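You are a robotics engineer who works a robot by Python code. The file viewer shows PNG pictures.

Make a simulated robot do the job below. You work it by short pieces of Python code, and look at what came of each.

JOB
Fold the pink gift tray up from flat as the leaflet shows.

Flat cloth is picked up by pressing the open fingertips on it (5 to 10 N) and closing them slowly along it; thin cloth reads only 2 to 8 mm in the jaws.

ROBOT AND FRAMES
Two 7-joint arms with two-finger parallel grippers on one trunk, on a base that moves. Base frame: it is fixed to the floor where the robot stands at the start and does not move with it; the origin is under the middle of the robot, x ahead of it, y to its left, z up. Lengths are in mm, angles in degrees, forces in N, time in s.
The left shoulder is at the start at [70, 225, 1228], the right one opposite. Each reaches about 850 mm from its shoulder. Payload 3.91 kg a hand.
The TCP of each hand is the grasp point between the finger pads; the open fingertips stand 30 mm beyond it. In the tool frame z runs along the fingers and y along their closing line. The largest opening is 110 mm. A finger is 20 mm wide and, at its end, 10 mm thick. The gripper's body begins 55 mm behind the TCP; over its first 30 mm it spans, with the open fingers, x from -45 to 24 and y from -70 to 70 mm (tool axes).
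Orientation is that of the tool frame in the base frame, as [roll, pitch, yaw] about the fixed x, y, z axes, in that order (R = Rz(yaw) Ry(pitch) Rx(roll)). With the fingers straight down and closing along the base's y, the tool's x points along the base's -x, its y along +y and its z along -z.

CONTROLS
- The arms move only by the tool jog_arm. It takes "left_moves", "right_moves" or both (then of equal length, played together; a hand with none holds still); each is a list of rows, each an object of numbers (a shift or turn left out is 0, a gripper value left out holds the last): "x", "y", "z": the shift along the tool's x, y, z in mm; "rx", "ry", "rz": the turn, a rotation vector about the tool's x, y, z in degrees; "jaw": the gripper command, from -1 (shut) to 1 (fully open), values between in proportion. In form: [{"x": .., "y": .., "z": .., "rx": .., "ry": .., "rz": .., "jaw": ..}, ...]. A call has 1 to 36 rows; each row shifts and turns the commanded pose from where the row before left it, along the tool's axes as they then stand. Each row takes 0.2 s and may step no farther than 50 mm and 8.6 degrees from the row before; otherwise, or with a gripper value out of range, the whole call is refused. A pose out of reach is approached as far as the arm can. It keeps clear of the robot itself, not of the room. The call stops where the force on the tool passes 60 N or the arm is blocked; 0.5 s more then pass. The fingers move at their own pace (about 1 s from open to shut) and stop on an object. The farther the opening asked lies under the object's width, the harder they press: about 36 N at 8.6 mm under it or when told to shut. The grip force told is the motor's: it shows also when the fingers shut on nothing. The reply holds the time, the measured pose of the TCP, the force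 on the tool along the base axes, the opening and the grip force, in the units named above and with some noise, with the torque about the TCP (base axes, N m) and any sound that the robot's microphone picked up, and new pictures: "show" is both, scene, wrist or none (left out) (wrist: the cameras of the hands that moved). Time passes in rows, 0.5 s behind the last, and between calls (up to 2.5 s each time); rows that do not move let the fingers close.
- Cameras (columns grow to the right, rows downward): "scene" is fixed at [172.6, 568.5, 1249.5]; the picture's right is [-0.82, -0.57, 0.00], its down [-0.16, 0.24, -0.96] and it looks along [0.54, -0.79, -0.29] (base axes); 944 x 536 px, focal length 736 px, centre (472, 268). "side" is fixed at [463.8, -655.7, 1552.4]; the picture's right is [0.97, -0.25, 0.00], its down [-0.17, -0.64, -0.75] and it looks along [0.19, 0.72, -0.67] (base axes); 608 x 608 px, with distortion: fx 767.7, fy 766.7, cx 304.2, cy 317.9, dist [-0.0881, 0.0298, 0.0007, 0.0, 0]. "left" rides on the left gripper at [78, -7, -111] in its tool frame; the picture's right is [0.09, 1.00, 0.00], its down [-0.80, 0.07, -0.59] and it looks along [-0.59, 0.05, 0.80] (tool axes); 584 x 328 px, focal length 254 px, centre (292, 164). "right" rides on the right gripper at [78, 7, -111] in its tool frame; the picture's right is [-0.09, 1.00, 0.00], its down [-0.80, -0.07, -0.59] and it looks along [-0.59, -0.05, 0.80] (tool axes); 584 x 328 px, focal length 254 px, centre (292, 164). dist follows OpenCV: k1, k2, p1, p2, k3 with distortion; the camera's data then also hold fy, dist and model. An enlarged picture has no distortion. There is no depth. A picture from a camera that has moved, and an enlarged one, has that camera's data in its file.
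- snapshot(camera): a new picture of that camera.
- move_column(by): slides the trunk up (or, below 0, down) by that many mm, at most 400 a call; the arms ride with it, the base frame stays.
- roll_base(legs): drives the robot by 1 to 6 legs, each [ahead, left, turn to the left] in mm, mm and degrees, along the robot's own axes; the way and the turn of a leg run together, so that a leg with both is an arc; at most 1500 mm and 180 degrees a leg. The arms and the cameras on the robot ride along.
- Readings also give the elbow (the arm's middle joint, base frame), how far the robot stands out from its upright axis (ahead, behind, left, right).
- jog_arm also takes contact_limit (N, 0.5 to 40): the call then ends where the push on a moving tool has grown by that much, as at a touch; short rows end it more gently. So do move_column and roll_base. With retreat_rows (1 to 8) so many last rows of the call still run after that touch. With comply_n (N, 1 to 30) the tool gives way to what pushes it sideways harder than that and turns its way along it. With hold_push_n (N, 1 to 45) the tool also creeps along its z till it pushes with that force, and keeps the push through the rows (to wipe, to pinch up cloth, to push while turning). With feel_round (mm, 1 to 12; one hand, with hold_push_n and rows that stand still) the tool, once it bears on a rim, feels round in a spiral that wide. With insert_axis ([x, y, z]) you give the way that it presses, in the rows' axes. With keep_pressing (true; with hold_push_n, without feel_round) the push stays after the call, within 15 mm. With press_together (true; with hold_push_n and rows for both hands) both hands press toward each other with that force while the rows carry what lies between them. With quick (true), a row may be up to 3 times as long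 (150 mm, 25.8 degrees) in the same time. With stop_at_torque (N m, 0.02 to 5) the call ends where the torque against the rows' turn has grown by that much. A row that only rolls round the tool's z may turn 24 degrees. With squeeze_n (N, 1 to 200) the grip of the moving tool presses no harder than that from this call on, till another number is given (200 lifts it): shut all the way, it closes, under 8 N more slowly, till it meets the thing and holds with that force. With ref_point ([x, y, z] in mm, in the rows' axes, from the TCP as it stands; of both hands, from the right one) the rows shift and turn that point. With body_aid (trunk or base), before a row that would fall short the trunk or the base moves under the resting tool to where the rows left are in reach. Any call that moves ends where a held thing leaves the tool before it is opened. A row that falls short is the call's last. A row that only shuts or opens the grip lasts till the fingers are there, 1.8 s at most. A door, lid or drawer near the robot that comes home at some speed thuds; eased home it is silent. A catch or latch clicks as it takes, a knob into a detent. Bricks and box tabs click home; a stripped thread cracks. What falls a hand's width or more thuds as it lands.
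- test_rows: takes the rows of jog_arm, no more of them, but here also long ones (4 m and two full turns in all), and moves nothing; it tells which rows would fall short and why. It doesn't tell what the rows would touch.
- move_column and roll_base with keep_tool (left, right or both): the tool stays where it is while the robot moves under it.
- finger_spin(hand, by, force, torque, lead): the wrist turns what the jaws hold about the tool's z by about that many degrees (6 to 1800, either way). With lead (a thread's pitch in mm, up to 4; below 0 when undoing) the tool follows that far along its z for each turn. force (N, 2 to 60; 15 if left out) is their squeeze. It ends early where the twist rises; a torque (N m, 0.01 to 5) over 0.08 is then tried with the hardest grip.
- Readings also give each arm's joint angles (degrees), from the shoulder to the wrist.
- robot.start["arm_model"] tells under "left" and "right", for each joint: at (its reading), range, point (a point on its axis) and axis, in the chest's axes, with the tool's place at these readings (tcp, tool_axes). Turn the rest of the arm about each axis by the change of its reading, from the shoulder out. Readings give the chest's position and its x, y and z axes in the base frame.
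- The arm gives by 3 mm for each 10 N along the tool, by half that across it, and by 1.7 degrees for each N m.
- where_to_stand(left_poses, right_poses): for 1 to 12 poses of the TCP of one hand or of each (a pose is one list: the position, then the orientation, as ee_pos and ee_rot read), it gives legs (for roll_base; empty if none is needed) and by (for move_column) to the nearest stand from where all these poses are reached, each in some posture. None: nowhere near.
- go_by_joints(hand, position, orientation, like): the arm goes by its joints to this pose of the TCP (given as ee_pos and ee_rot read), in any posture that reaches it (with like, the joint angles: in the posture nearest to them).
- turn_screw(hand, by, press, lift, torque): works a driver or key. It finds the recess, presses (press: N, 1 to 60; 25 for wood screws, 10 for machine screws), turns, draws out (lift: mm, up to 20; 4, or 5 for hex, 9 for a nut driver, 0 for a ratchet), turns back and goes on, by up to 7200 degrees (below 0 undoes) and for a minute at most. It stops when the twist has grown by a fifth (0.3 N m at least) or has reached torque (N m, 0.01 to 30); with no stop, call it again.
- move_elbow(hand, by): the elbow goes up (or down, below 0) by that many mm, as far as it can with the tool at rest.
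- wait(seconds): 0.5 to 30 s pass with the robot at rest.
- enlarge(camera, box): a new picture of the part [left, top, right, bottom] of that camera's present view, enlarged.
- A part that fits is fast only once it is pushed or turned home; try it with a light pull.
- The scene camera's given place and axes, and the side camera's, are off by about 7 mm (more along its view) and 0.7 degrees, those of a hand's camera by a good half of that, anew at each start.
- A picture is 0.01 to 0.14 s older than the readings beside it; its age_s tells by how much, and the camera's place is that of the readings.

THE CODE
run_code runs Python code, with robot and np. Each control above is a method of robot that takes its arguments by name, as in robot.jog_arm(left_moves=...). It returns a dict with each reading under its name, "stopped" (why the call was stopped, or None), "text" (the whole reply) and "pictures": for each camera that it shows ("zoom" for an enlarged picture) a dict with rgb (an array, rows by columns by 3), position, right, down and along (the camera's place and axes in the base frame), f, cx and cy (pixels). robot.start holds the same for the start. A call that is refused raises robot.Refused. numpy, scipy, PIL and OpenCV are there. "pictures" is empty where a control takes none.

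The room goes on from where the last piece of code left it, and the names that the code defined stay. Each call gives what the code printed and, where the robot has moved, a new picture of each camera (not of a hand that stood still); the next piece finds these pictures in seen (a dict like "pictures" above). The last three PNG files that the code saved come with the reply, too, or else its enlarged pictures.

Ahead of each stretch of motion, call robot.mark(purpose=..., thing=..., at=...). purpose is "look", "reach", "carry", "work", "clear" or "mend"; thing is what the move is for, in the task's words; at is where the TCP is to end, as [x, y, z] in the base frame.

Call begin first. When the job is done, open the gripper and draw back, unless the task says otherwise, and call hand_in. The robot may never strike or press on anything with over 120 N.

Request:
begin()

```text
The code runs in /workdir/runs/start0.
time_s: 0.0
left_ee_pos: [300.0, 67.6, 1190.8]
left_ee_rot: [-180.0, 0.0, -179.8]
left_force: [0.3, 0.3, -0.1]
left_moment: [-0.01, 0.01, 0.03]
left_gripper_width: 110.2
left_grasp_force: 0.0
left_joint angles: [140.5, 31.0, -90.4, 126.0, -83.6, 49.8, -172.0]
left_elbow: [239.1, 360.1, 1435.4]
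right_ee_pos: [380.0, -229.9, 1126.7]
right_ee_rot: [179.9, 0.0, -180.0]
right_force: [-0.5, -0.2, -0.3]
right_moment: [-0.01, 0.02, 0.0]
right_gripper_width: 110.0
right_grasp_force: 0.1
right_joint angles: [-16.8, 136.3, 37.8, 126.5, -68.8, 41.3, 157.3]
right_elbow: [148.2, -426.2, 1439.7]
trunk travel left (down, up): [-723.0, 217.0]
robot x, y, heading: [-3.9, 1.1, 0.1]
stands out: [430.0, 265.0, 422.0, 502.0]
chest position: [2.5, -1.6, 1228.6]
chest axes: [[1.0, 0.0, -0.003], [0.0, 1.0, 0.0006], [0.003, -0.0006, 1.0]]
at 0 s; pictures: scene, right, left, side
```

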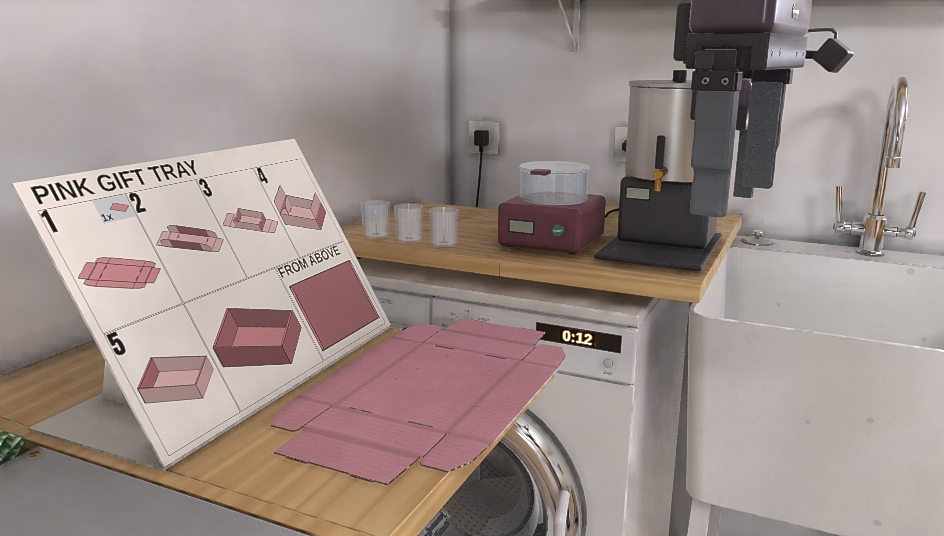

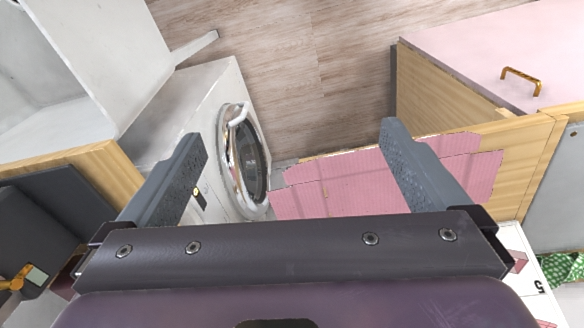

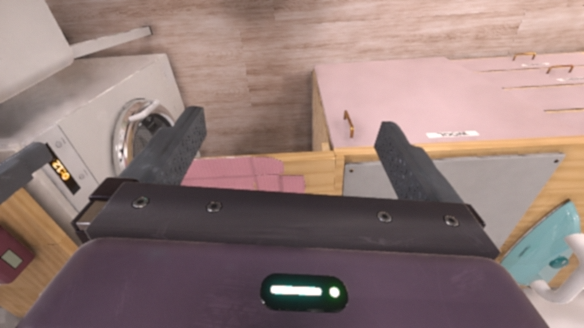

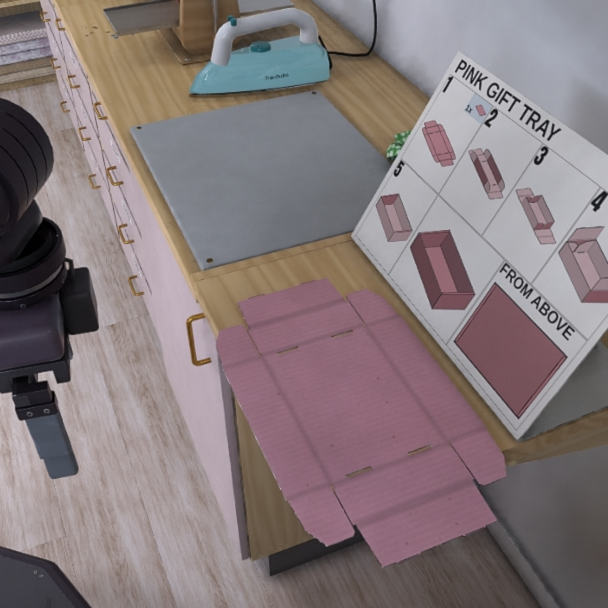

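```python
from PIL import Image
import json
def sv(r,name):
    p=r['pictures']; k=list(p)[0]
    Image.fromarray(np.asarray(p[k]['rgb']).astype('uint8')).save(name); return p[k]
a=sv(robot.enlarge(camera='scene',box=[20,130,240,320]),'a.png')
b=sv(robot.enlarge(camera='scene',box=[170,130,390,320]),'b.png')
c=sv(robot.enlarge(camera='scene',box=[90,240,400,440]),'c.png')
print({k:(v if k!='rgb' else v.shape) for k,v in a.items()})
print(robot.start.keys())
print(robot.start['arm_model'])
for k,p in robot.start['pictures'].items(): print(k,{k:(v if k!='rgb' else v.shape) for k,v in p.items()})
```

```text
{'position': array([ 172.6,  568.5, 1249.5]), 'right': array([-0.8241, -0.5665,  0.    ]), 'down': array([-0.162 ,  0.2357, -0.9582]), 'along': array([ 0.5428, -0.7897, -0.286 ]), 'f': 2077.2, 'cx': 1331.5, 'cy': 389.3, 'age_s': 0.101, 'rgb': (536, 944, 3)}
dict_keys(['stopped', 'text', 'time_s', 'left_ee_pos', 'left_ee_rot', 'left_force', 'left_moment', 'left_gripper_width', 'left_grasp_force', 'left_joint angles', 'left_elbow', 'right_ee_pos', 'right_ee_rot', 'right_force', 'right_moment', 'right_gripper_width', 'right_grasp_force', 'right_joint angles', 'right_elbow', 'trunk travel left (down, up)', 'robot x, y, heading', 'stands out', 'chest position', 'chest axes', 'pictures', 'arm_model'])
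{'left': {'at': [140.48, 31.02, -90.44, 126.03, -83.62, 49.78, -172.02], 'range': [[-66.0, 170.0], [-23.0, 147.0], [-147.0, 147.0], [2.0, 144.0], [-84.0, 84.0], [-115.0, 115.0], [-172.0, 172.0]], 'point': [[66.4, 155.8, 0.3], [66.4, 225.8, 0.2], [115.3, 272.2, 59.9], [236.0, 363.4, 206.8], [234.3, 77.7, 202.0], [291.3, 69.9, 153.9], [291.7, 69.8, 98.9]], 'axis': [[0.0, -1.0, 0.0006], [-0.7732, 0.0004, 0.6341], [-0.5434, -0.5158, -0.6623], [0.7707, 0.0062, -0.6371], [-0.6352, 0.0869, -0.7675], [0.136, 0.9907, -0.0004], [-0.0059, 0.0012, 1.0]], 'slides': [False, False, False, False, False, False, False], 'tcp': [292.5, 69.6, -36.1], 'tool_axes': [[-1.0, -0.0029, -0.0059], [-0.0029, 1.0, -0.0012], [0.0059, -0.0012, -1.0]]}, 'right': {'at': [-16.8, 136.33, 37.77, 126.53, -68.76, 41.27, 157.28], 'range': [[-66.0, 170.0], [-23.0, 147.0], [-147.0, 147.0], [2.0, 144.0], [-84.0, 84.0], [-115.0, 115.0], [-172.0, 172.0]], 'point': [[66.4, -154.2, 0.5], [66.4, -224.2, 0.5], [85.0, -286.3, 62.9], [146.0, -422.4, 212.2], [325.9, -209.6, 148.7], [371.8, -228.8, 92.6], [372.1, -228.8, 37.6]], 'axis': [[0.0, -1.0, 0.0006], [-0.9582, 0.0002, 0.2862], [0.207, -0.69, 0.6935], [-0.4307, 0.5722, 0.6979], [0.6892, -0.2907, 0.6637], [0.387, 0.9221, 0.0019], [0.0057, -0.0003, -1.0]], 'slides': [False, False, False, False, False, False, False], 'tcp': [372.9, -228.9, -97.4], 'tool_axes': [[-1.0, 0.0008, -0.0057], [0.0008, 1.0, -0.0003], [0.0057, -0.0003, -1.0]]}}
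scene {'position': array([ 172.6,  568.5, 1249.5]), 'right': array([-0.8241, -0.5665,  0.    ]), 'down': array([-0.162 ,  0.2357, -0.9582]), 'along': array([ 0.5428, -0.7897, -0.286 ]), 'f': 736.3, 'cx': 472.0, 'cy': 268.0, 'age_s': 0.101, 'rgb': (536, 944, 3)}
right {'position': array([ 303.2, -223.4, 1238.1]), 'right': array([0.0884, 0.996 , 0.0014]), 'down': array([ 0.8013, -0.072 ,  0.5939]), 'along': array([ 0.5916, -0.0513, -0.8045]), 'f': 253.8, 'cx': 292.0, 'cy': 164.0, 'age_s': 0.048, 'rgb': (328, 584, 3)}
left {'position': array([ 222.1,   61. , 1301.6]), 'right': array([-0.0905,  0.9959, -0.0019]), 'down': array([0.8006, 0.074 , 0.5946]), 'along': array([ 0.5924,  0.0523, -0.804 ]), 'f': 253.8, 'cx': 292.0, 'cy': 164.0, 'age_s': 0.026, 'rgb': (328, 584, 3)}
side {'position': array([ 463.8, -655.7, 1552.4]), 'right': array([ 0.9678, -0.2518,  0.    ]), 'down': array([-0.1677, -0.6447, -0.7458]), 'along': array([ 0.1878,  0.7218, -0.6661]), 'f': 767.7, 'cx': 304.2, 'cy': 317.9, 'fy': 766.7, 'dist': array([-0.0881,  0.0298,  0.0007,  0.    ,  0.    ]), 'model': 'radial', 'age_s': 0.119, 'rgb': (608, 608, 3)}
at 0 s; pictures: a.png, b.png, c.png
```

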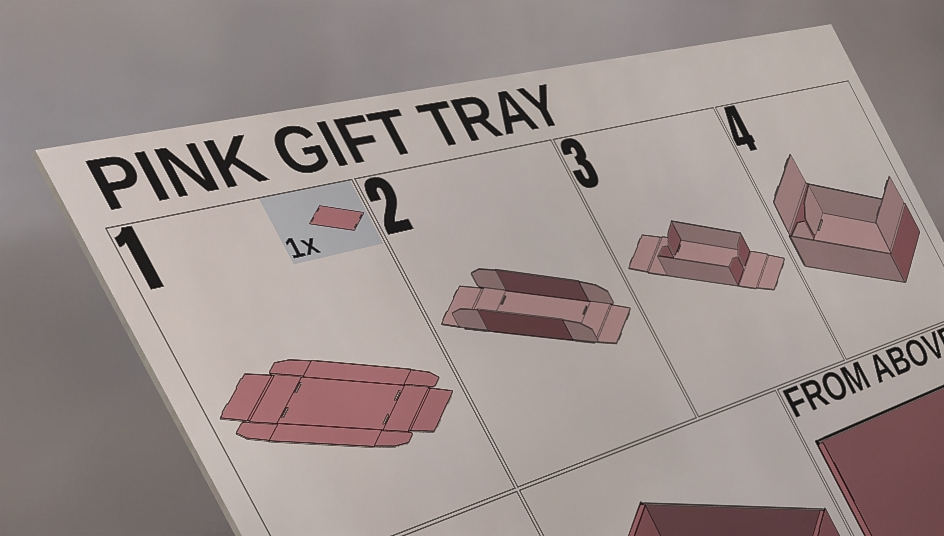

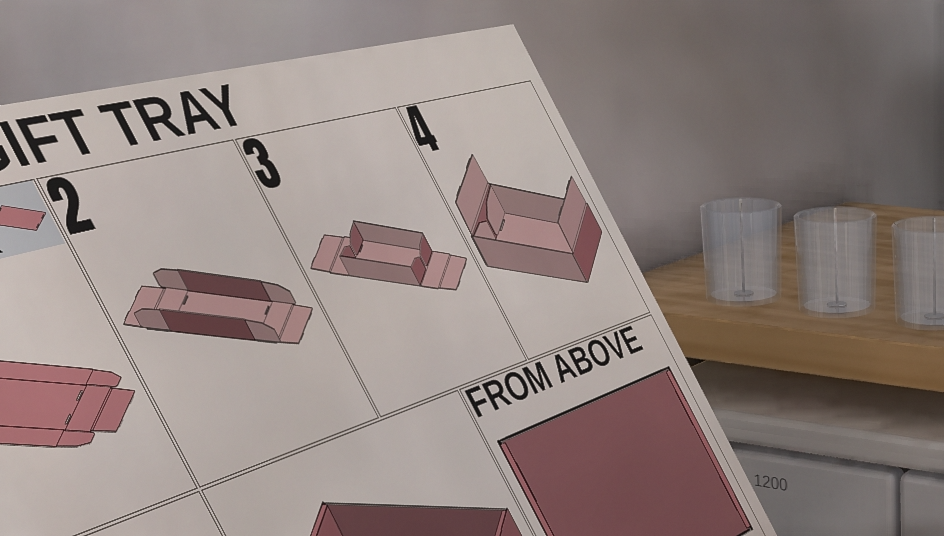

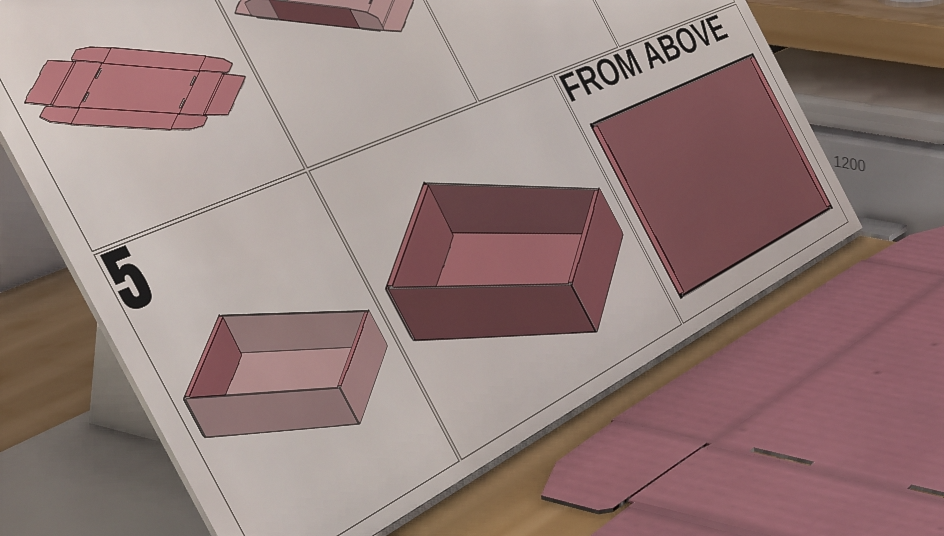

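```python
a=sv(robot.enlarge(camera='scene',box=[200,175,340,255]),'a.png')
b=sv(robot.enlarge(camera='scene',box=[260,305,580,490]),'b.png')
c=sv(robot.enlarge(camera='side',box=[200,260,520,580]),'c.png')
Zs=b;Zd=c
for p in (b,c):print({k:(v if k!='rgb' else v.shape) for k,v in p.items()})
```

```text
{'position': array([ 172.6,  568.5, 1249.5]), 'right': array([-0.8241, -0.5665,  0.    ]), 'down': array([-0.162 ,  0.2357, -0.9582]), 'along': array([ 0.5428, -0.7897, -0.286 ]), 'f': 2133.3, 'cx': 622.7, 'cy': -107.2, 'age_s': 0.101, 'rgb': (536, 944, 3)}
{'position': array([ 463.8, -655.7, 1552.4]), 'right': array([ 0.9678, -0.2518,  0.    ]), 'down': array([-0.1677, -0.6447, -0.7458]), 'along': array([ 0.1878,  0.7218, -0.6661]), 'f': 1435.7, 'cx': 197.3, 'cy': 109.3, 'age_s': 0.119, 'rgb': (608, 608, 3)}
at 0 s; pictures: a.png, b.png, c.png
```

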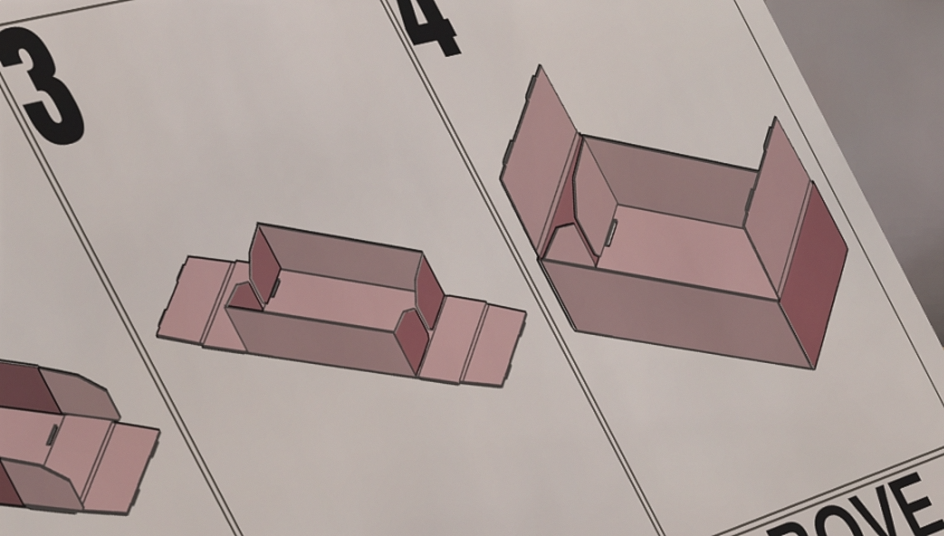

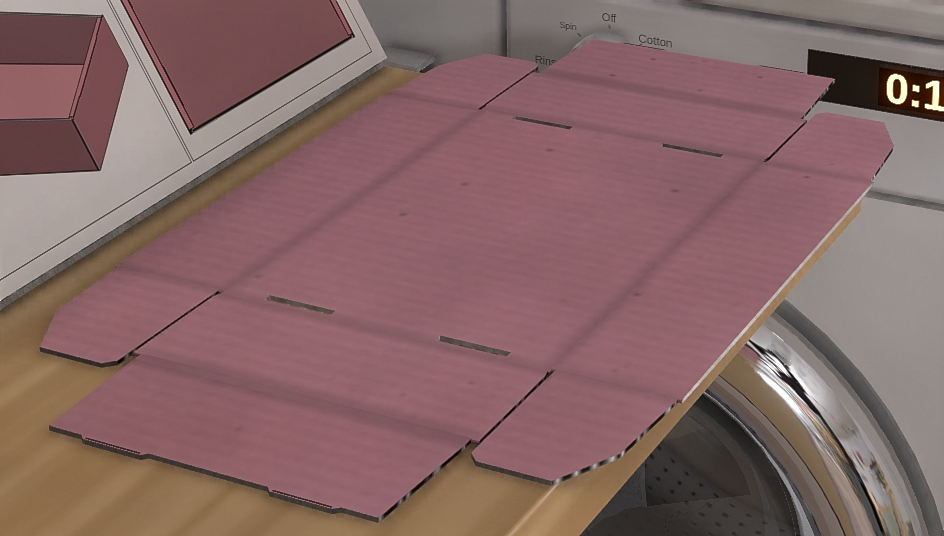

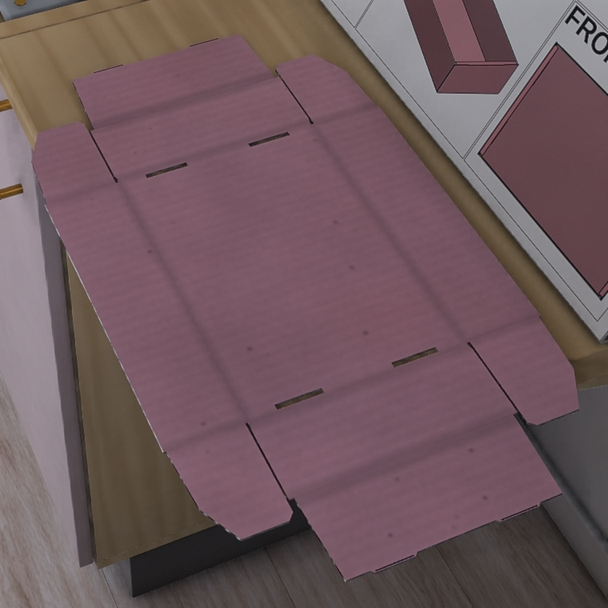

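```python
import cv2
from scipy.spatial.transform import Rotation as Rot
np.set_printoptions(precision=1,suppress=True,linewidth=160)
def ray(p,uv):
    u,v=uv
    if 'dist' in p and p['dist'] is not None:
        K=np.array([[p['f'],0,p['cx']],[0,p.get('fy',p['f']),p['cy']],[0,0,1]])
        x,y=cv2.undistortPoints(np.array([[[u,v]]],float),K,np.array(p['dist'])).ravel()
    else: x=(u-p['cx'])/p['f'];y=(v-p['cy'])/p['f']
    d=np.array(p['along'])+x*np.array(p['right'])+y*np.array(p['down'])
    return np.array(p['position'],float),d/np.linalg.norm(d)
def tri(*obs):
    A=np.zeros((3,3));b=np.zeros(3);rs=[ray(p,uv) for p,uv in obs]
    for o,d in rs:
        M=np.eye(3)-np.outer(d,d);A+=M;b+=M@o
    X=np.linalg.solve(A,b)
    return X,[round(float(np.linalg.norm(np.cross(X-o,d))),1) for o,d in rs]
def onz(p,uv,z):
    o,d=ray(p,uv);return o+d*(z-o[2])/d[2]
def proj(p,X):
    X=np.atleast_2d(X)-p['position'];z=X@p['along'];x=X@p['right']/z;y=X@p['down']/z
    if 'dist' in p and p['dist'] is not None:
        k1,k2,p1,p2,k3=p['dist'];r2=x*x+y*y;s=1+k1*r2+k2*r2*r2+k3*r2**3
        x,y=x*s+2*p1*x*y+p2*(r2+2*x*x),y*s+p1*(r2+2*y*y)+2*p2*x*y
    return np.c_[p['f']*x+p['cx'],p.get('fy',p['f'])*y+p['cy']]
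pts={'FL':((219,292),(312,123)),'NL':((551,371),(117,181)),'FR':((481,108),(469,343)),'NR':((767,161),(247,423)),
'sLF':((301,305),(269,139)),'sLN':((474,346),(167,170)),'sRF':((543,123),(415,357)),'sRN':((692,150),(299,398)),
'iLF':((50,427),(245,37)),'iLN':((380,516),(74,80)),'iRF':((590,40),(561,494)),'iRN':((835,79),(345,580))}
P={}
for k,(s,d) in pts.items():
    X,e=tri((Zs,s),(Zd,d));P[k]=X;print(k,X,e)
for a,b in [('FL','NL'),('FR','NR'),('FL','FR'),('NL','NR'),('iLF','iLN'),('iLF','iRF'),('iLN','iRN'),('sLF','sRF'),('sLF','sLN')]:
    d=P[a]-P[b];print(a,b,np.linalg.norm(d),np.degrees(np.arctan2(d[1],d[0])))
a=sv(robot.enlarge(camera='right',box=[250,100,530,250]),'a.png');Zr=a
b=sv(robot.enlarge(camera='left',box=[170,120,370,220]),'b.png');Zl=b
```

```text
FL [726.2  44.9 869.7] [5.0, 5.0]
NL [581.9  23.8 870.4] [3.7, 3.7]
FR [ 759.5 -162.6  866.7] [3.4, 3.4]
NR [ 614.5 -183.8  867. ] [2.1, 2.1]
sLF [691.8  36.1 870.5] [5.0, 5.0]
sLN [616.5  24.9 870.6] [4.3, 4.3]
sRF [ 724.2 -164.2  866.8] [3.3, 3.3]
sRN [ 648.5 -175.   867.3] [2.3, 2.3]
iLF [705.8 147.8 869.4] [6.6, 6.6]
iLN [572.  129.9 872.6] [5.2, 5.2]
iRF [ 771.1 -270.6  863.7] [1.3, 1.3]
iRN [ 638.3 -290.5  865.1] [0.9, 0.9]
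FL NL 145.8226164880842 8.296662239869578
FR NR 146.57535327317635 8.328634012433998
FL FR 210.1287906511747 99.13279191651428
NL NR 210.2070702285758 98.92694719845746
iLF iLN 135.03812781838707 7.629522206627982
iLF iRF 423.50045946820353 98.86365028927456
iLN iRN 425.6473786893019 98.96062264850852
sLF sRF 202.8591421867043 99.19541195780155
sLF sLN 76.14700375008137 8.456847359503431
at 0 s; pictures: a.png, b.png
```

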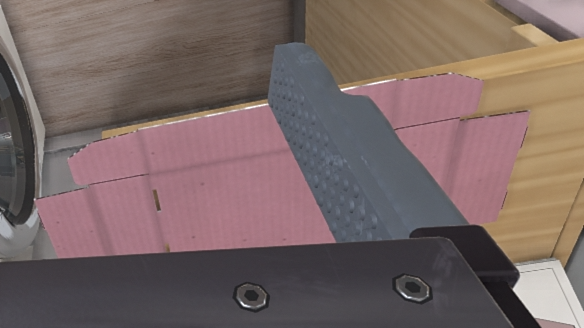

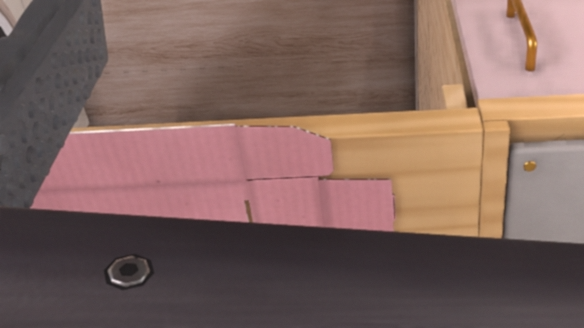

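```python
Za=sv(robot.enlarge(camera='scene',box=[640,130,820,232]),'a.png')
Zb=sv(robot.enlarge(camera='side',box=[0,370,120,490]),'b.png')
def pose(r,h):
    return np.array(r[h+'_ee_pos'],float),Rot.from_euler('xyz',r[h+'_ee_rot'],degrees=True).as_matrix()
def draw(p,X,name,lines=None,col=(0,255,0),img=None):
    im=np.ascontiguousarray(np.asarray(p['rgb']).astype('uint8')).copy() if img is None else img
    U=proj(p,np.array(X))
    for u in U:
        if np.all(np.abs(u)<5000): cv2.circle(im,(int(round(u[0]*16)),int(round(u[1]*16))),24,col,-1,cv2.LINE_AA,4)
    for i,j in (lines or []):
        cv2.line(im,tuple(int(round(x*16)) for x in U[i]),tuple(int(round(x*16)) for x in U[j]),col,1,cv2.LINE_AA,4)
    if name: Image.fromarray(im).save(name)
    return im
p,R=pose(robot.start,'right')
tips=[p+R@np.array([x,y,30]) for y in (-65,-55,55,65) for x in (-10,10)]
draw(Za,tips,'a.png');draw(Zb,tips,'b.png')
print(np.array(tips));print(proj(Za,tips),proj(Zb,tips))
rr=robot.start['pictures']['right']
Zc=sv(robot.enlarge(camera='right',box=[140,90,460,250]),'c.png')
draw(Zc,tips,'c.png');print(proj(Zc,tips))
```

```text
[[ 390.  -294.8 1096.6]
 [ 370.  -294.8 1096.6]
 [ 390.  -284.8 1096.6]
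 [ 370.  -284.8 1096.6]
 [ 390.  -174.8 1096.8]
 [ 370.  -174.8 1096.8]
 [ 390.  -164.8 1096.8]
 [ 370.  -164.8 1096.8]]
[[537.7 302.3]
 [632.7 311.8]
 [525.  309.1]
 [620.6 318.8]
 [366.8 393.7]
 [471.4 405.8]
 [350.6 402.3]
 [456.1 414.7]] [[406.1 563.8]
 [265.5 592.5]
 [403.4 509.8]
 [264.7 537.7]
 [378.3  -4.1]
 [256.8  17.2]
 [376.3 -44.6]
 [256.1 -23.7]]
[[102.7 127.5]
 [ 84.4  78.3]
 [129.6 125.4]
 [113.2  75.9]
 [436.5 102.2]
 [443.5  49. ]
 [465.5 100. ]
 [474.8  46.4]]
at 0 s; pictures: a.png, b.png, c.png
```

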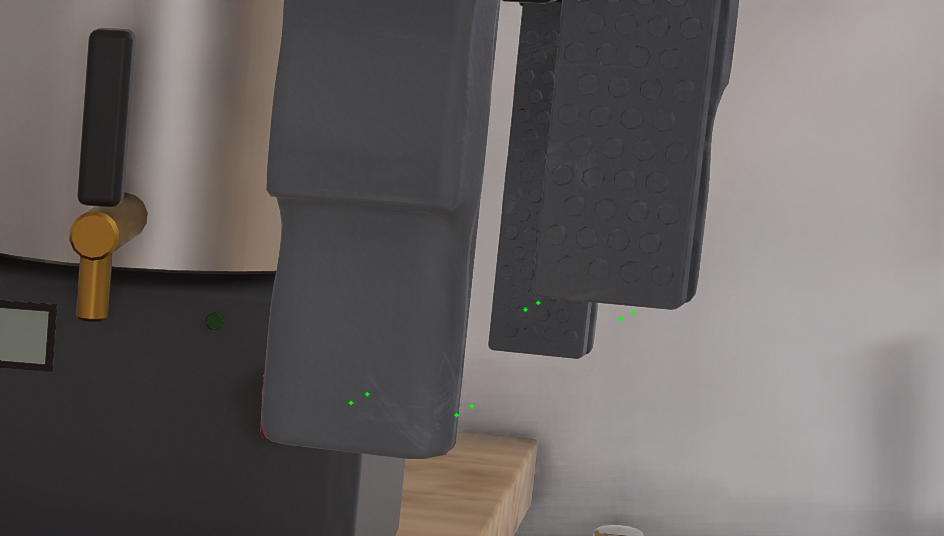

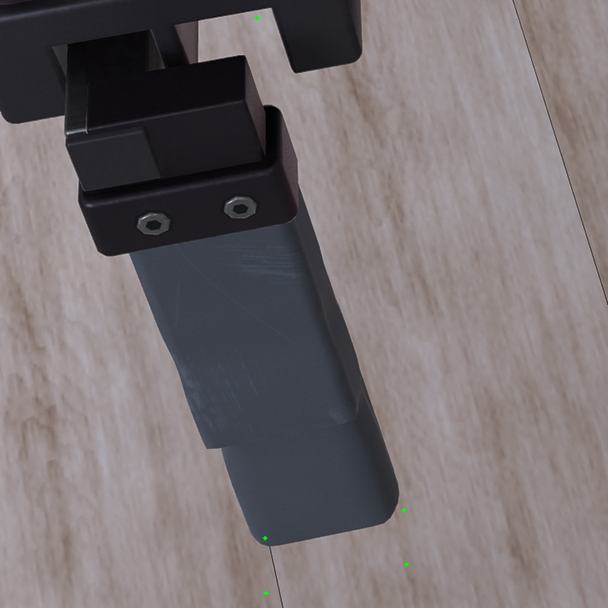

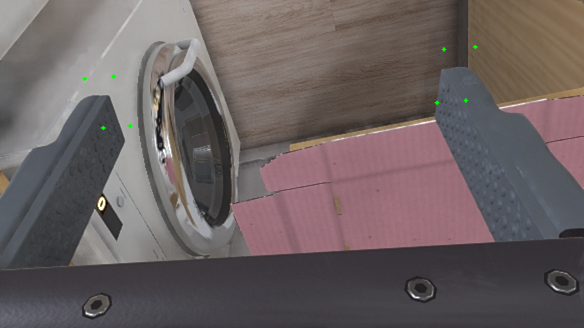

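```python
from scipy.optimize import least_squares
cams=['scene','side','left','right']
def corr(p,c):
    # c: 3 shift (camera axes), 3 rotvec deg (camera axes)
    q=dict(p);M=np.c_[p['right'],p['down'],p['along']]
    U,_,Vt=np.linalg.svd(M);M=U@Vt
    q['position']=np.array(p['position'])+M@c[:3]
    M2=M@Rot.from_rotvec(np.radians(c[3:])).as_matrix()
    q['right'],q['down'],q['along']=M2.T
    return q
pl,Rl=pose(robot.start,'left');pr,Rr=pose(robot.start,'right')
known=[('scene',Za,pl+Rl@[-10,65,30],(260,441),4),('scene',Za,pl+Rl@[10,65,30],(440,460),8),
('scene',Za,pl+Rl@[-10,-55,30],(536,296),3),('scene',Za,pl+Rl@[10,-55,30],(684,311),3),
('scene',Za,pr+Rr@[-10,-55,30],(488,349),3),('scene',Za,pr+Rr@[10,-55,30],(585,359),3),
('side',Zb,pr+Rr@[10,-65,30],(262,550),4),('side',Zb,pr+Rr@[-10,-65,30],(402,521),4)]
for k in known: print(k[3],proj(k[1],k[2]))
obs=[]
for k,(s,d) in pts.items(): obs+=[(k,'scene',Zs,s,1.5),(k,'side',Zd,d,1.2)]
obs+=[('sRN','right',Zr,(157,200),1),('NR','right',Zr,(149,174),1.5),('iRN','right',Zr,(36,199),1),('iLN','right',Zr,(529,111),1),('NL','right',Zr,(394,129),2),
('NL','left',Zl,(247,180),1.5),('iLN','left',Zl,(392,180),1.5)]
names=list(pts)
def res(x):
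    C={c:x[6*i:6*i+6] for i,c in enumerate(cams)};z=x[24];Q=x[25:].reshape(-1,2);r=[]
    for c in cams:
        s=1 if c in('scene','side') else .55
        r+=list(C[c]/(s*np.array([4,4,7,.45,.45,.45])))
    for c,p,X,uv,s in known: r+=list((proj(corr(p,C[c]),X)[0]-uv)/s)
    for k,c,p,uv,s in obs: r+=list((proj(corr(p,C[c]),np.r_[Q[names.index(k)],z])[0]-uv)/s)
    return np.array(r)
x0=np.r_[np.zeros(24),868,np.array([P[k][:2] for k in names]).ravel()]
s=least_squares(res,x0);x=s.x
CAL={c:x[6*i:6*i+6] for i,c in enumerate(cams)}
np.set_printoptions(precision=2)
print(CAL,x[24]);print(s.fun)
sd=np.sqrt(np.diag(np.linalg.inv(s.jac.T@s.jac)));print(sd[24:29])
for k,q in zip(names,x[25:].reshape(-1,2)): P[k]=np.r_[q,x[24]];print(k,P[k])
for a,b in [('FL','NL'),('FR','NR'),('FL','FR'),('NL','NR'),('iLF','iLN'),('iLF','iRF'),('iLN','iRN'),('sLF','sRF'),('sLF','sLN')]:
    d=P[a]-P[b];print(a,b,np.linalg.norm(d),np.degrees(np.arctan2(d[1],d[0])))
```

```text
(260, 441) [[283.2 376.8]]
(440, 460) [[459.5 396.8]]
(536, 296) [[562.5 234.9]]
(684, 311) [[712.8 248.4]]
(488, 349) [[525.  309.1]]
(585, 359) [[620.6 318.8]]
(262, 550) [[265.5 592.5]]
(402, 521) [[406.1 563.8]]
{'scene': array([-3.4 , -6.05, -1.39,  0.24,  0.61,  0.16]), 'side': array([-0.05,  1.83,  4.6 , -0.42, -0.13, -0.38]), 'left': array([ 0.1 ,  1.83,  1.23, -0.22,  0.02,  0.01]), 'right': array([ 0.48, -0.27, -0.43, -0.01,  0.03, -0.15])} 873.2635230388743
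[-0.85 -1.51 -0.2   0.53  1.37  0.35 -0.01  0.46  0.66 -0.94 -0.29 -0.84  0.05  0.83  0.32 -0.89  0.08  0.04  0.22 -0.12 -0.11 -0.04  0.11 -0.62  0.66  0.76
 -0.27  0.62 -0.66 -0.9  -0.31 -1.19  0.61  0.81 -0.08  0.76 -0.18 -0.21  0.2   0.1   0.22  0.63  0.48 -0.03  0.48  0.04  0.49 -0.36 -0.43  0.2  -0.21  0.53
 -0.47 -0.33 -0.3   0.01 -0.12  0.97  0.38  0.83  0.04  0.54  0.32  0.3  -0.43 -0.09 -0.31  0.44  0.1   0.03  0.16  0.9  -0.16 -1.85 -1.37 -1.3  -0.07  0.75
  0.23  0.34  1.31 -0.82  0.55 -1.26 -0.29 -0.4  -0.44 -0.16  1.11  0.21 -0.44 -0.49 -0.43  0.3  -0.06 -0.2  -0.38  0.02  0.6  -0.   -0.57  0.42]
[1.42 2.26 1.99 1.55 1.7 ]
FL [723.56  34.29 873.26]
NL [580.95  11.89 873.26]
FR [ 754.92 -172.42  873.26]
NR [ 611.77 -194.74  873.26]
sLF [689.74  25.05 873.26]
sLN [615.21  13.24 873.26]
sRF [ 720.1  -174.31  873.26]
sRN [ 645.41 -186.24  873.26]
iLF [702.77 138.1  873.26]
iLN [571.74 118.44 873.26]
iRF [ 764.92 -279.7   873.26]
iRN [ 634.39 -300.14  873.26]
FL NL 144.35743713809723 8.929325943180082
FR NR 144.87899093264042 8.862001473321417
FL FR 209.07983465812873 98.62795564387801
NL NR 208.91299514743335 98.48469972609804
iLF iLN 132.4949230790125 8.53192132122291
iLF iRF 422.397306024022 98.4613061125908
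iLN iRN 423.2422944087606 98.51309032276056
sLF sRF 201.66152523588397 98.65906198952698
sLF sLN 75.4563727342165 9.004769010695894
at 0 s; pictures: none, as the robot has not moved
```

```python
np.set_printoptions(precision=1)
C0=(P['FL']+P['NL']+P['FR']+P['NR'])/4;TH=8.6
def Rz(a): return Rot.from_euler('z',a,degrees=True).as_matrix()
def Rx(a): return Rot.from_euler('x',a,degrees=True).as_matrix()
def Ry(a): return Rot.from_euler('y',a,degrees=True).as_matrix()
RW=Rz(TH);print(C0)
def zoom(cam,box=None):
    r=robot.enlarge(camera=cam,box=[int(v) for v in box]) if box is not None else robot.snapshot(camera=cam)
    p=list(r['pictures'].values())[0]
    q=corr(p,CAL[cam]);q['raw']=p;return q
def rect(p,name,z=0,ur=(-180,220),vr=(-260,300),s=2.0,grid=50):
    # picture: up=+u, left=+v
    us=np.arange(ur[1],ur[0],-1/s);vs=np.arange(vr[1],vr[0],-1/s)
    V,U=np.meshgrid(vs,us);X=np.c_[U.ravel(),V.ravel(),np.full(U.size,z)]@RW.T+C0
    m=proj(p,X).reshape(U.shape+(2,)).astype('float32')
    im=cv2.remap(np.asarray(p['rgb']).astype('uint8'),m[...,0],m[...,1],cv2.INTER_CUBIC)
    ov=im.copy()
    for u in range(int(np.ceil(ur[0]/grid))*grid,ur[1],grid):
        y=int((ur[1]-u)*s);cv2.line(ov,(0,y),(im.shape[1],y),(0,255,255),1);cv2.putText(im,str(u),(2,y-2),0,.4,(255,255,0),1)
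    for v in range(int(np.ceil(vr[0]/grid))*grid,vr[1],grid):
        x=int((vr[1]-v)*s);cv2.line(ov,(x,0),(x,im.shape[0]),(0,255,255),1);cv2.putText(im,str(v),(x+2,12),0,.4,(255,255,0),1)
    im=cv2.addWeighted(im,.75,ov,.25,0)
    Image.fromarray(im).save(name);return im
s1=zoom('scene',[140,290,600,536]);s2=zoom('side',[170,200,570,600])
rect(s1,'a.png');rect(s2,'b.png');
```

```text
[667.8 -80.2 873.3]
at 0 s; pictures: a.png, b.png
```

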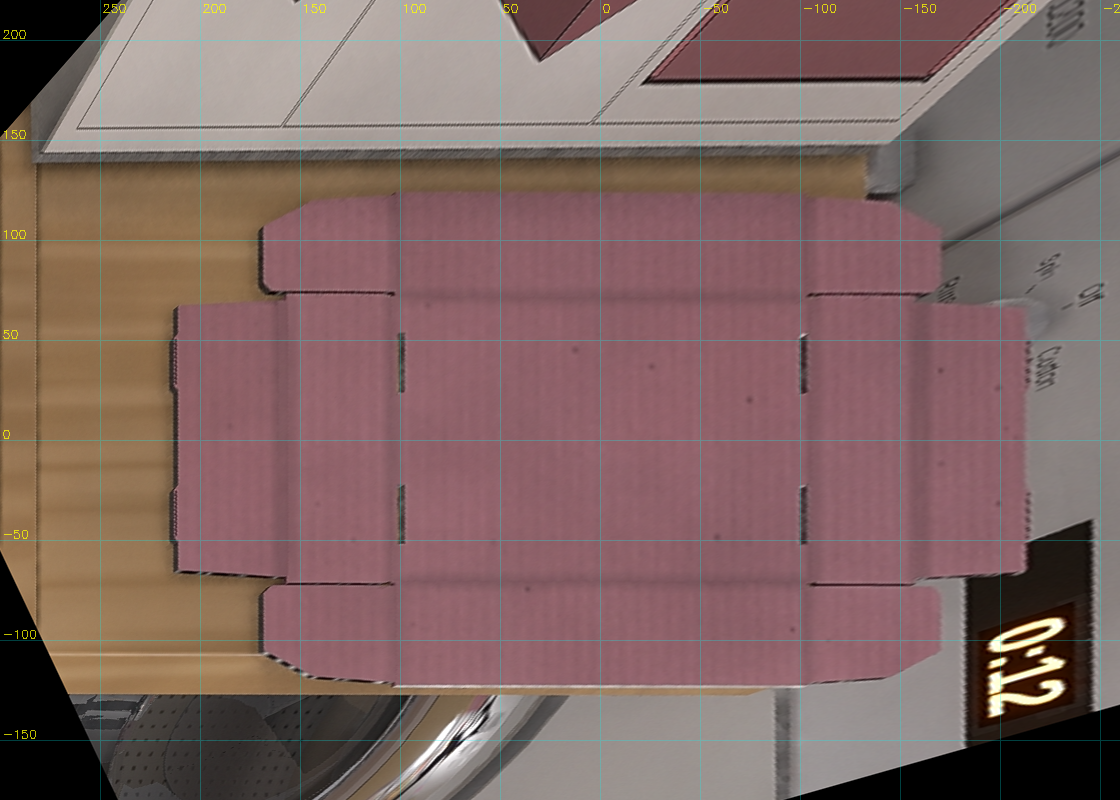

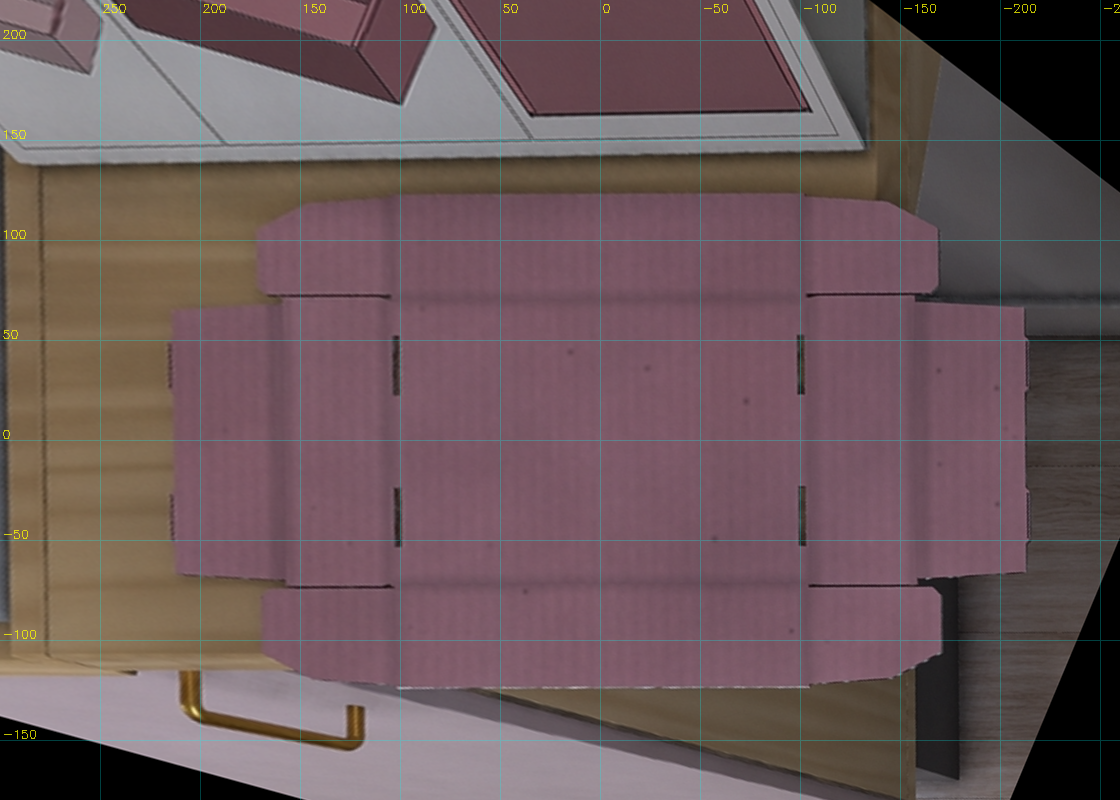

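```python
SP={k:corr(v,CAL[k]) for k,v in robot.start['pictures'].items()}
toW=lambda X:(np.array(X)-C0)@RW
fromW=lambda X:np.array(X,float)@RW.T+C0
for n,o in {'leafTL':[('scene',(13,183)),('side',(459,51))],'leafBL':[('scene',(165,467)),('side',(352,235))],'leafBR':[('scene',(390,324)),('side',(516,435))],
 'display':[('scene',(578,337)),('left',(63,175)),('right',(198,197))],'counter2':[('scene',(701,283)),('right',(112,140))]}.items():
    X,e=tri(*[(SP[c],uv) for c,uv in o]);print(n,X,toW(X),e)
zr=corr(Zr,CAL['right']);zl=corr(Zl,CAL['left'])
for p,uv in [(zr,(102,133)),(zr,(583,55)),(zl,(480,131)),(zl,(340,137))]: print(toW(onz(p,uv,871.5)))
AM=robot.start['arm_model']
def fk(h,q,full=False):
    m=AM[h];R=np.eye(3);t=np.zeros(3);pts=[];axs=[]
    for i in range(7):
        a=np.array(m['axis'][i]);a=a/np.linalg.norm(a);p=np.array(m['point'][i])
        pts.append(R@p+t);axs.append(R@a)
        Ri=cv2.Rodrigues(a*np.radians(q[i]-m['at'][i]))[0]
        t=R@(p-Ri@p)+t;R=R@Ri
    T=R@np.array(m['tcp'])+t;Rt=R@np.array(m['tool_axes']).T
    return (T,Rt,np.array(pts),np.array(axs)) if full else (T,Rt)
for h in('left','right'):
    T,Rt,pp,aa=fk(h,np.zeros(7),True);print(h,T,'\n',Rt,'\n',pp,'\n',aa)
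a=zoom('scene',[620,0,944,230]);Image.fromarray(a['rgb']).save('a.png')
a=zoom('side',[0,80,420,500]);Image.fromarray(a['rgb']).save('b.png')
a=zoom('scene',[340,415,480,495]);Image.fromarray(a['rgb']).save('c.png');print(a['f'],np.linalg.norm(P['iLN']-a['position']))
```

```text
leafTL [ 905.2  245.3 1138.5] [283.4 286.4 265.2] [0.3, 0.3]
leafBL [760.9 220.8 878.4] [137.  283.7   5.2] [0.7, 0.7]
leafBR [ 827.6 -188.   880.8] [ 141.8 -130.4    7.6] [1.4, 1.4]
display [ 673.7 -470.4  812. ] [ -52.5 -386.7  -61.3] [14.1, 0.7, 13.6]
counter2 [ 475.2 -501.2  919.9] [-253.4 -387.4   46.7] [3.7, 3.7]
[-124.4 -135.8   -1.8]
[-109.7  240.    -1.8]
[-105.8  275.5   -1.8]
[-106.4  175.5   -1.8]
left [  68.8  225.3 -849.7] 
 [[-1. -0.  0.]
 [-0.  1. -0.]
 [-0. -0. -1.]] 
 [[  66.4  155.8    0.3]
 [  66.4  225.8    0.3]
 [  66.7  225.7  -89.7]
 [  87.2  225.6 -299.6]
 [  68.   225.5 -584.7]
 [  68.3  225.4 -659.7]
 [  68.4  225.4 -714.7]] 
 [[ 0. -1.  0.]
 [ 1.  0.  0.]
 [-0.  0.  1.]
 [ 0. -1.  0.]
 [ 1.  0.  0.]
 [ 0. -1.  0.]
 [-0.  0.  1.]]
right [  69.  -224.8 -849.6] 
 [[-1. -0.  0.]
 [-0.  1. -0.]
 [-0. -0. -1.]] 
 [[  66.4 -154.2    0.5]
 [  66.4 -224.2    0.5]
 [  66.7 -224.2  -89.5]
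 [  87.2 -224.4 -299.5]
 [  68.1 -224.6 -584.7]
 [  68.3 -224.6 -659.6]
 [  68.5 -224.6 -714.6]] 
 [[ 0. -1.  0.]
 [-1.  0. -0.]
 [ 0. -0. -1.]
 [-0. -1.  0.]
 [-1.  0. -0.]
 [ 0. -1.  0.]
 [ 0. -0. -1.]]
4933.4 712.1394249829996
at 0 s; pictures: a.png, b.png, c.png
```

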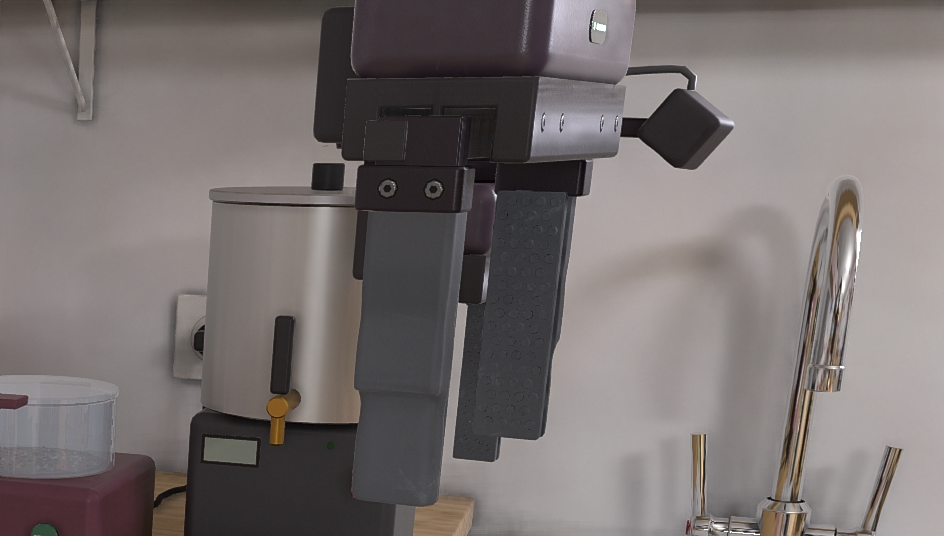

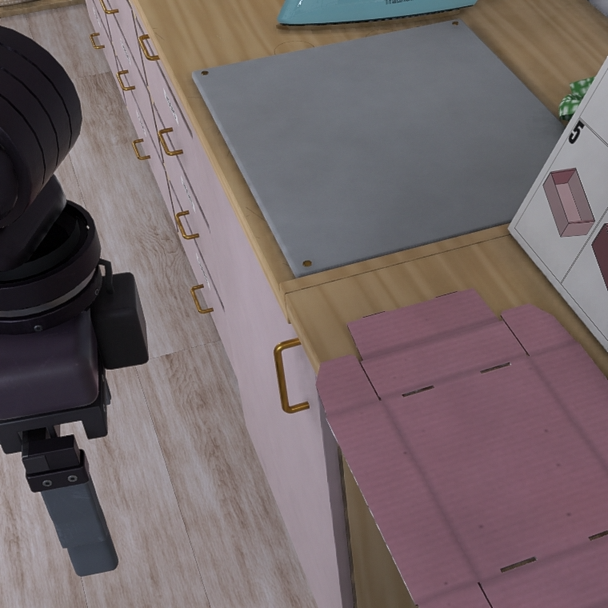

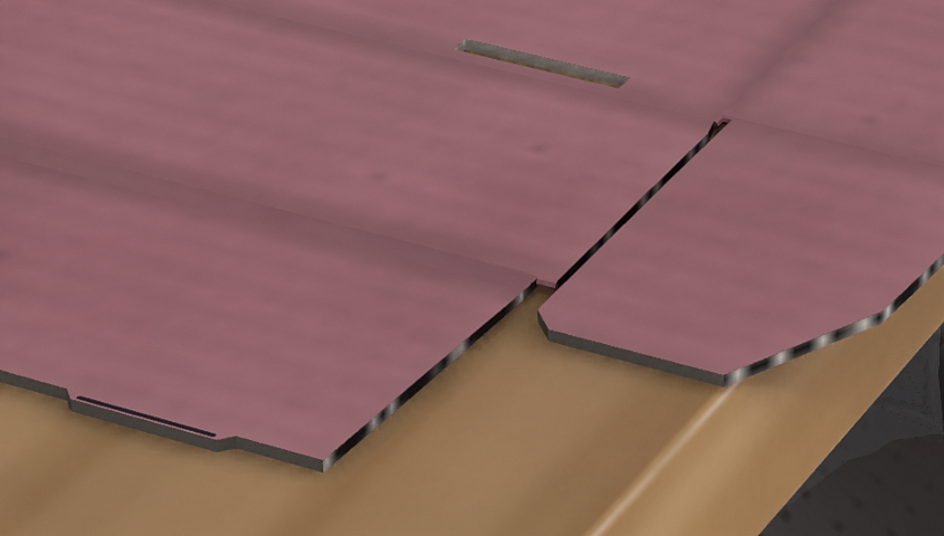

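```python
def ori(tu=0,tv=0,yaw=0):
    # tool orientation in work frame: hand leans toward +u by tu, toward +v by tv
    d=np.array([np.tan(np.radians(tu)),np.tan(np.radians(tv)),1.]);d/=np.linalg.norm(d)
    z=-d;y=Rz(yaw)@np.array([0,1.,0]);x=np.cross(y,z);x/=np.linalg.norm(x);y=np.cross(z,x)
    return np.c_[x,y,z]
def swivel(h,pp):
    s,e,w=pp[1],pp[3],pp[4];n=(w-s)/np.linalg.norm(w-s);r=e-s-n*((e-s)@n)
    d=np.array([0,0,-1.]);d=d-n*(d@n);d/=np.linalg.norm(d);o=np.cross(n,d)*(1 if h=='left' else -1)
    return np.degrees(np.arctan2(r@o,r@d))
def ik(h,T,R,q0,sw):
    rg=np.array(AM[h]['range'])
    def f(q):
        t,r,pp,aa=fk(h,q,True)
        return np.r_[t-T,200*cv2.Rodrigues(r@R.T)[0].ravel(),0.2*(swivel(h,pp)-sw)]
    s=least_squares(f,np.clip(q0,rg[:,0]+.1,rg[:,1]-.1),bounds=(rg[:,0],rg[:,1]),max_nfev=60)
    return s.x,np.linalg.norm(s.fun[:6]),min((s.x-rg[:,0]).min(),(rg[:,1]-s.x).min())
B1=np.array([-55,-70,0.])
keys={'right':[(B1+[108,-85,-18],(20,-20)),(B1+[55,-85,35],(0,-20)),(B1+[-105,-85,-18],(-30,-20)),(B1+[90,-150,15],(0,0)),(B1+[0,-45,0],(0,0)),(B1+[-55,-150,-18],(-35,0)),([0,-102,20],(0,0)),([0,-140,90],(0,0))],
'left':[([0,50,0],(0,10)),(B1+[0,50,0],(0,10)),(B1+[90,150,15],(0,10)),(B1+[-58,150,-15],(-35,0)),([0,102,20],(0,0)),([0,140,90],(0,0))]}
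for base in [(170,-90,0,1300),(220,-110,0,1350)]:
  print('base',base)
  for h in keys:
    for tip,o in keys[h]:
        R=RW@ori(*o);T=fromW(tip)-30*R[:,2]
        Rb=Rz(base[2]);Tc=Rb.T@(T-[base[0]+6,base[1]-2,base[3]]);Rc=Rb.T@R
        out=[]
        for sw,q0 in((25,[20,15,0,70,0,-80,0]),(110,AM[h]['at'])):
            q,e,m=ik(h,Tc,Rc,np.array(q0,float),sw);out.append(f'{np.round(q)} e{e:.0f} m{m:.0f}')
        print(h[0],np.array(tip),o,*out)
print('sink leg',toW(onz(SP['right'],(217,35),0)),toW(onz(SP['left'],(150,32),0)),onz(SP['left'],(150,32),0))
print('washer foot',onz(SP['right'],(235,57),0),onz(SP['left'],(167,55),0))
print('cabinet foot',onz(SP['right'],(391,44),0))
print('base corner',onz(SP['side'],(52,561),250),onz(SP['side'],(52,561),350))
print('boiler',onz(SP['scene'],(650,263),925),onz(SP['scene'],(540,250),925))
```

```text
base (170, -90, 0, 1300)
r [  53. -155.  -18.] (20, -20) [  52.   -9.    4.   28.   42. -105.  -42.] e1 m10 [-66. 147.  29.  92. -20.  31. 155.] e128 m0
r [   0. -155.   35.] (0, -20) [  21.   -6.   -4.   87.   41. -115.  -41.] e1 m0 [-66. 147.  31.  97. -22.  24. 149.] e28 m0
r [-160. -155.  -18.] (-30, -20) [-29.   9.  13. 125. -65. -48.  50.] e0 m19 [-66. 147.   1. 130.  19. -27. 128.] e19 m0
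r [  35. -220.   15.] (0, 0) [  35.    8.  -30.   68.   74. -113.  -60.] e0 m2 [-66. 147.  33.  95. -35.  14. 142.] e59 m0
r [ -55. -115.    0.] (0, 0) [  18.   11.  -41.   95.   60. -114.  -29.] e0 m1 [-66. 147.  37. 112. -35.   4. 154.] e67 m0
r [-110. -220.  -18.] (-35, 0) [-30.  13.   4. 124. -25. -56.  24.] e0 m20 [-66. 147.   6. 126.   4. -40. 137.] e17 m0
r [   0 -102   20] (0, 0) [  29.    5.  -41.   82.   63. -115.  -33.] e0 m0 [-66. 147.  41. 107. -36.   7. 152.] e84 m0
r [   0 -140   90] (0, 0) [  20.   -3.  -13.   98.    3. -115.    2.] e12 m0 [-66. 147.  50. 102. -52.  13. 149.] e40 m0
l [ 0 50  0] (0, 10) [  25.    2.  -40.   82.   84. -115.  -35.] e0 m0 [ 109.    8. -147.   94.  -26.   14. -172.] e12 m0
l [-55. -20.   0.] (0, 10) [  23.   -2.  -51.   85.   84. -112.  -23.] e0 m0 [ 102.    5. -134.   94.  -37.    8. -172.] e0 m0
l [35. 80. 15.] (0, 10) [  27.    3.  -33.   80.   78. -115.  -37.] e0 m0 [ 111.   11. -147.   92.  -29.   17. -172.] e30 m0
l [-113.   80.  -15.] (-35, 0) [ 23.  28. -65. 115. -84. -91. 159.] e1 m0 [  85.    4. -129.  116.  -79.  -51. -140.] e0 m5
l [  0 102  20] (0, 0) [  21.    9.  -37.   94.   54. -115.   -9.] e0 m0 [ 113.    8. -147.   97.  -36.   16. -172.] e16 m0
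l [  0 140  90] (0, 0) [  11.   -1.  -11.  109.    2. -115.   18.] e21 m0 [ 126.   14. -147.  107.  -39.   19. -172.] e25 m0
base (220, -110, 0, 1350)
r [  53. -155.  -18.] (20, -20) [  41.  -11.   -1.   37.   54. -104.  -51.] e1 m11 [-66. 147.  25. 100. -16.  25. 157.] e143 m0
r [   0. -155.   35.] (0, -20) [  14.   -1.  -16.   88.   69. -115.  -59.] e0 m0 [-66. 147.  26. 106. -15.  14. 151.] e47 m0
r [-160. -155.  -18.] (-30, -20) [-42.   3.   9. 123. -45. -44.  26.] e0 m21 [-66. 147.   1. 133.  14. -25. 129.] e73 m0
r [  35. -220.   15.] (0, 0) [  26.    7.  -33.   73.   84. -110.  -64.] e0 m0 [-66. 147.  28. 103. -28.   7. 146.] e74 m0
r [ -55. -115.    0.] (0, 0) [  14.   12.  -50.   94.   77. -109.  -36.] e0 m6 [-66. 147.  30. 119. -27.  -2. 155.] e97 m0
r [-110. -220.  -18.] (-35, 0) [-39.  15.  -5. 122.  -6. -46.  12.] e0 m22 [-66. 147.   3. 129.   5. -36. 136.] e67 m0
r [   0 -102   20] (0, 0) [  23.    5.  -48.   84.   75. -111.  -38.] e0 m4 [-66. 147.  35. 114. -29.   1. 155.] e107 m0
r [   0 -140   90] (0, 0) [  15.    6.  -30.  101.   32. -115.  -10.] e0 m0 [-66. 147.  44. 111. -43.   7. 155.] e52 m0
l [ 0 50  0] (0, 10) [  12.    0.  -33.   88.   84. -104.  -41.] e1 m0 [ 103.   10. -147.   99.  -27.    3. -172.] e19 m0
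l [-55. -20.   0.] (0, 10) [   9.   -2.  -45.   91.   84. -101.  -29.] e1 m0 [  96.    7. -137.  100.  -34.   -2. -172.] e1 m0
l [35. 80. 15.] (0, 10) [  17.    4.  -30.   86.   84. -109.  -45.] e0 m0 [ 105.   13. -147.   98.  -30.    6. -172.] e36 m0
l [-113.   80.  -15.] (-35, 0) [  9.  31. -89. 113.  84. -64.  15.] e1 m0 [  77.   -2. -139.  114.  -79.  -58. -130.] e0 m5
l [  0 102  20] (0, 0) [  13.   14.  -41.   97.   68. -111.  -18.] e0 m4 [ 107.   11. -147.  103.  -37.    5. -172.] e18 m0
l [  0 140  90] (0, 0) [   2.    8.  -17.  114.   19. -115.    8.] e1 m0 [ 119.   19. -147.  114.  -41.    8. -172.] e25 m0
sink leg [-258.1 -456.2 -873.3] [-245.1 -462.3 -873.3] [ 494.6 -574.     0. ]
washer foot [ 578.2 -510.9    0. ] [ 590.  -516.1    0. ]
cabinet foot [584.  199.9   0. ]
base corner [190.9 185.9 250. ] [211.9 121.2 350. ]
boiler [ 577.8 -550.1  925. ] [ 766.2 -522.   925. ]
at 0 s; pictures: none, as the robot has not moved
```

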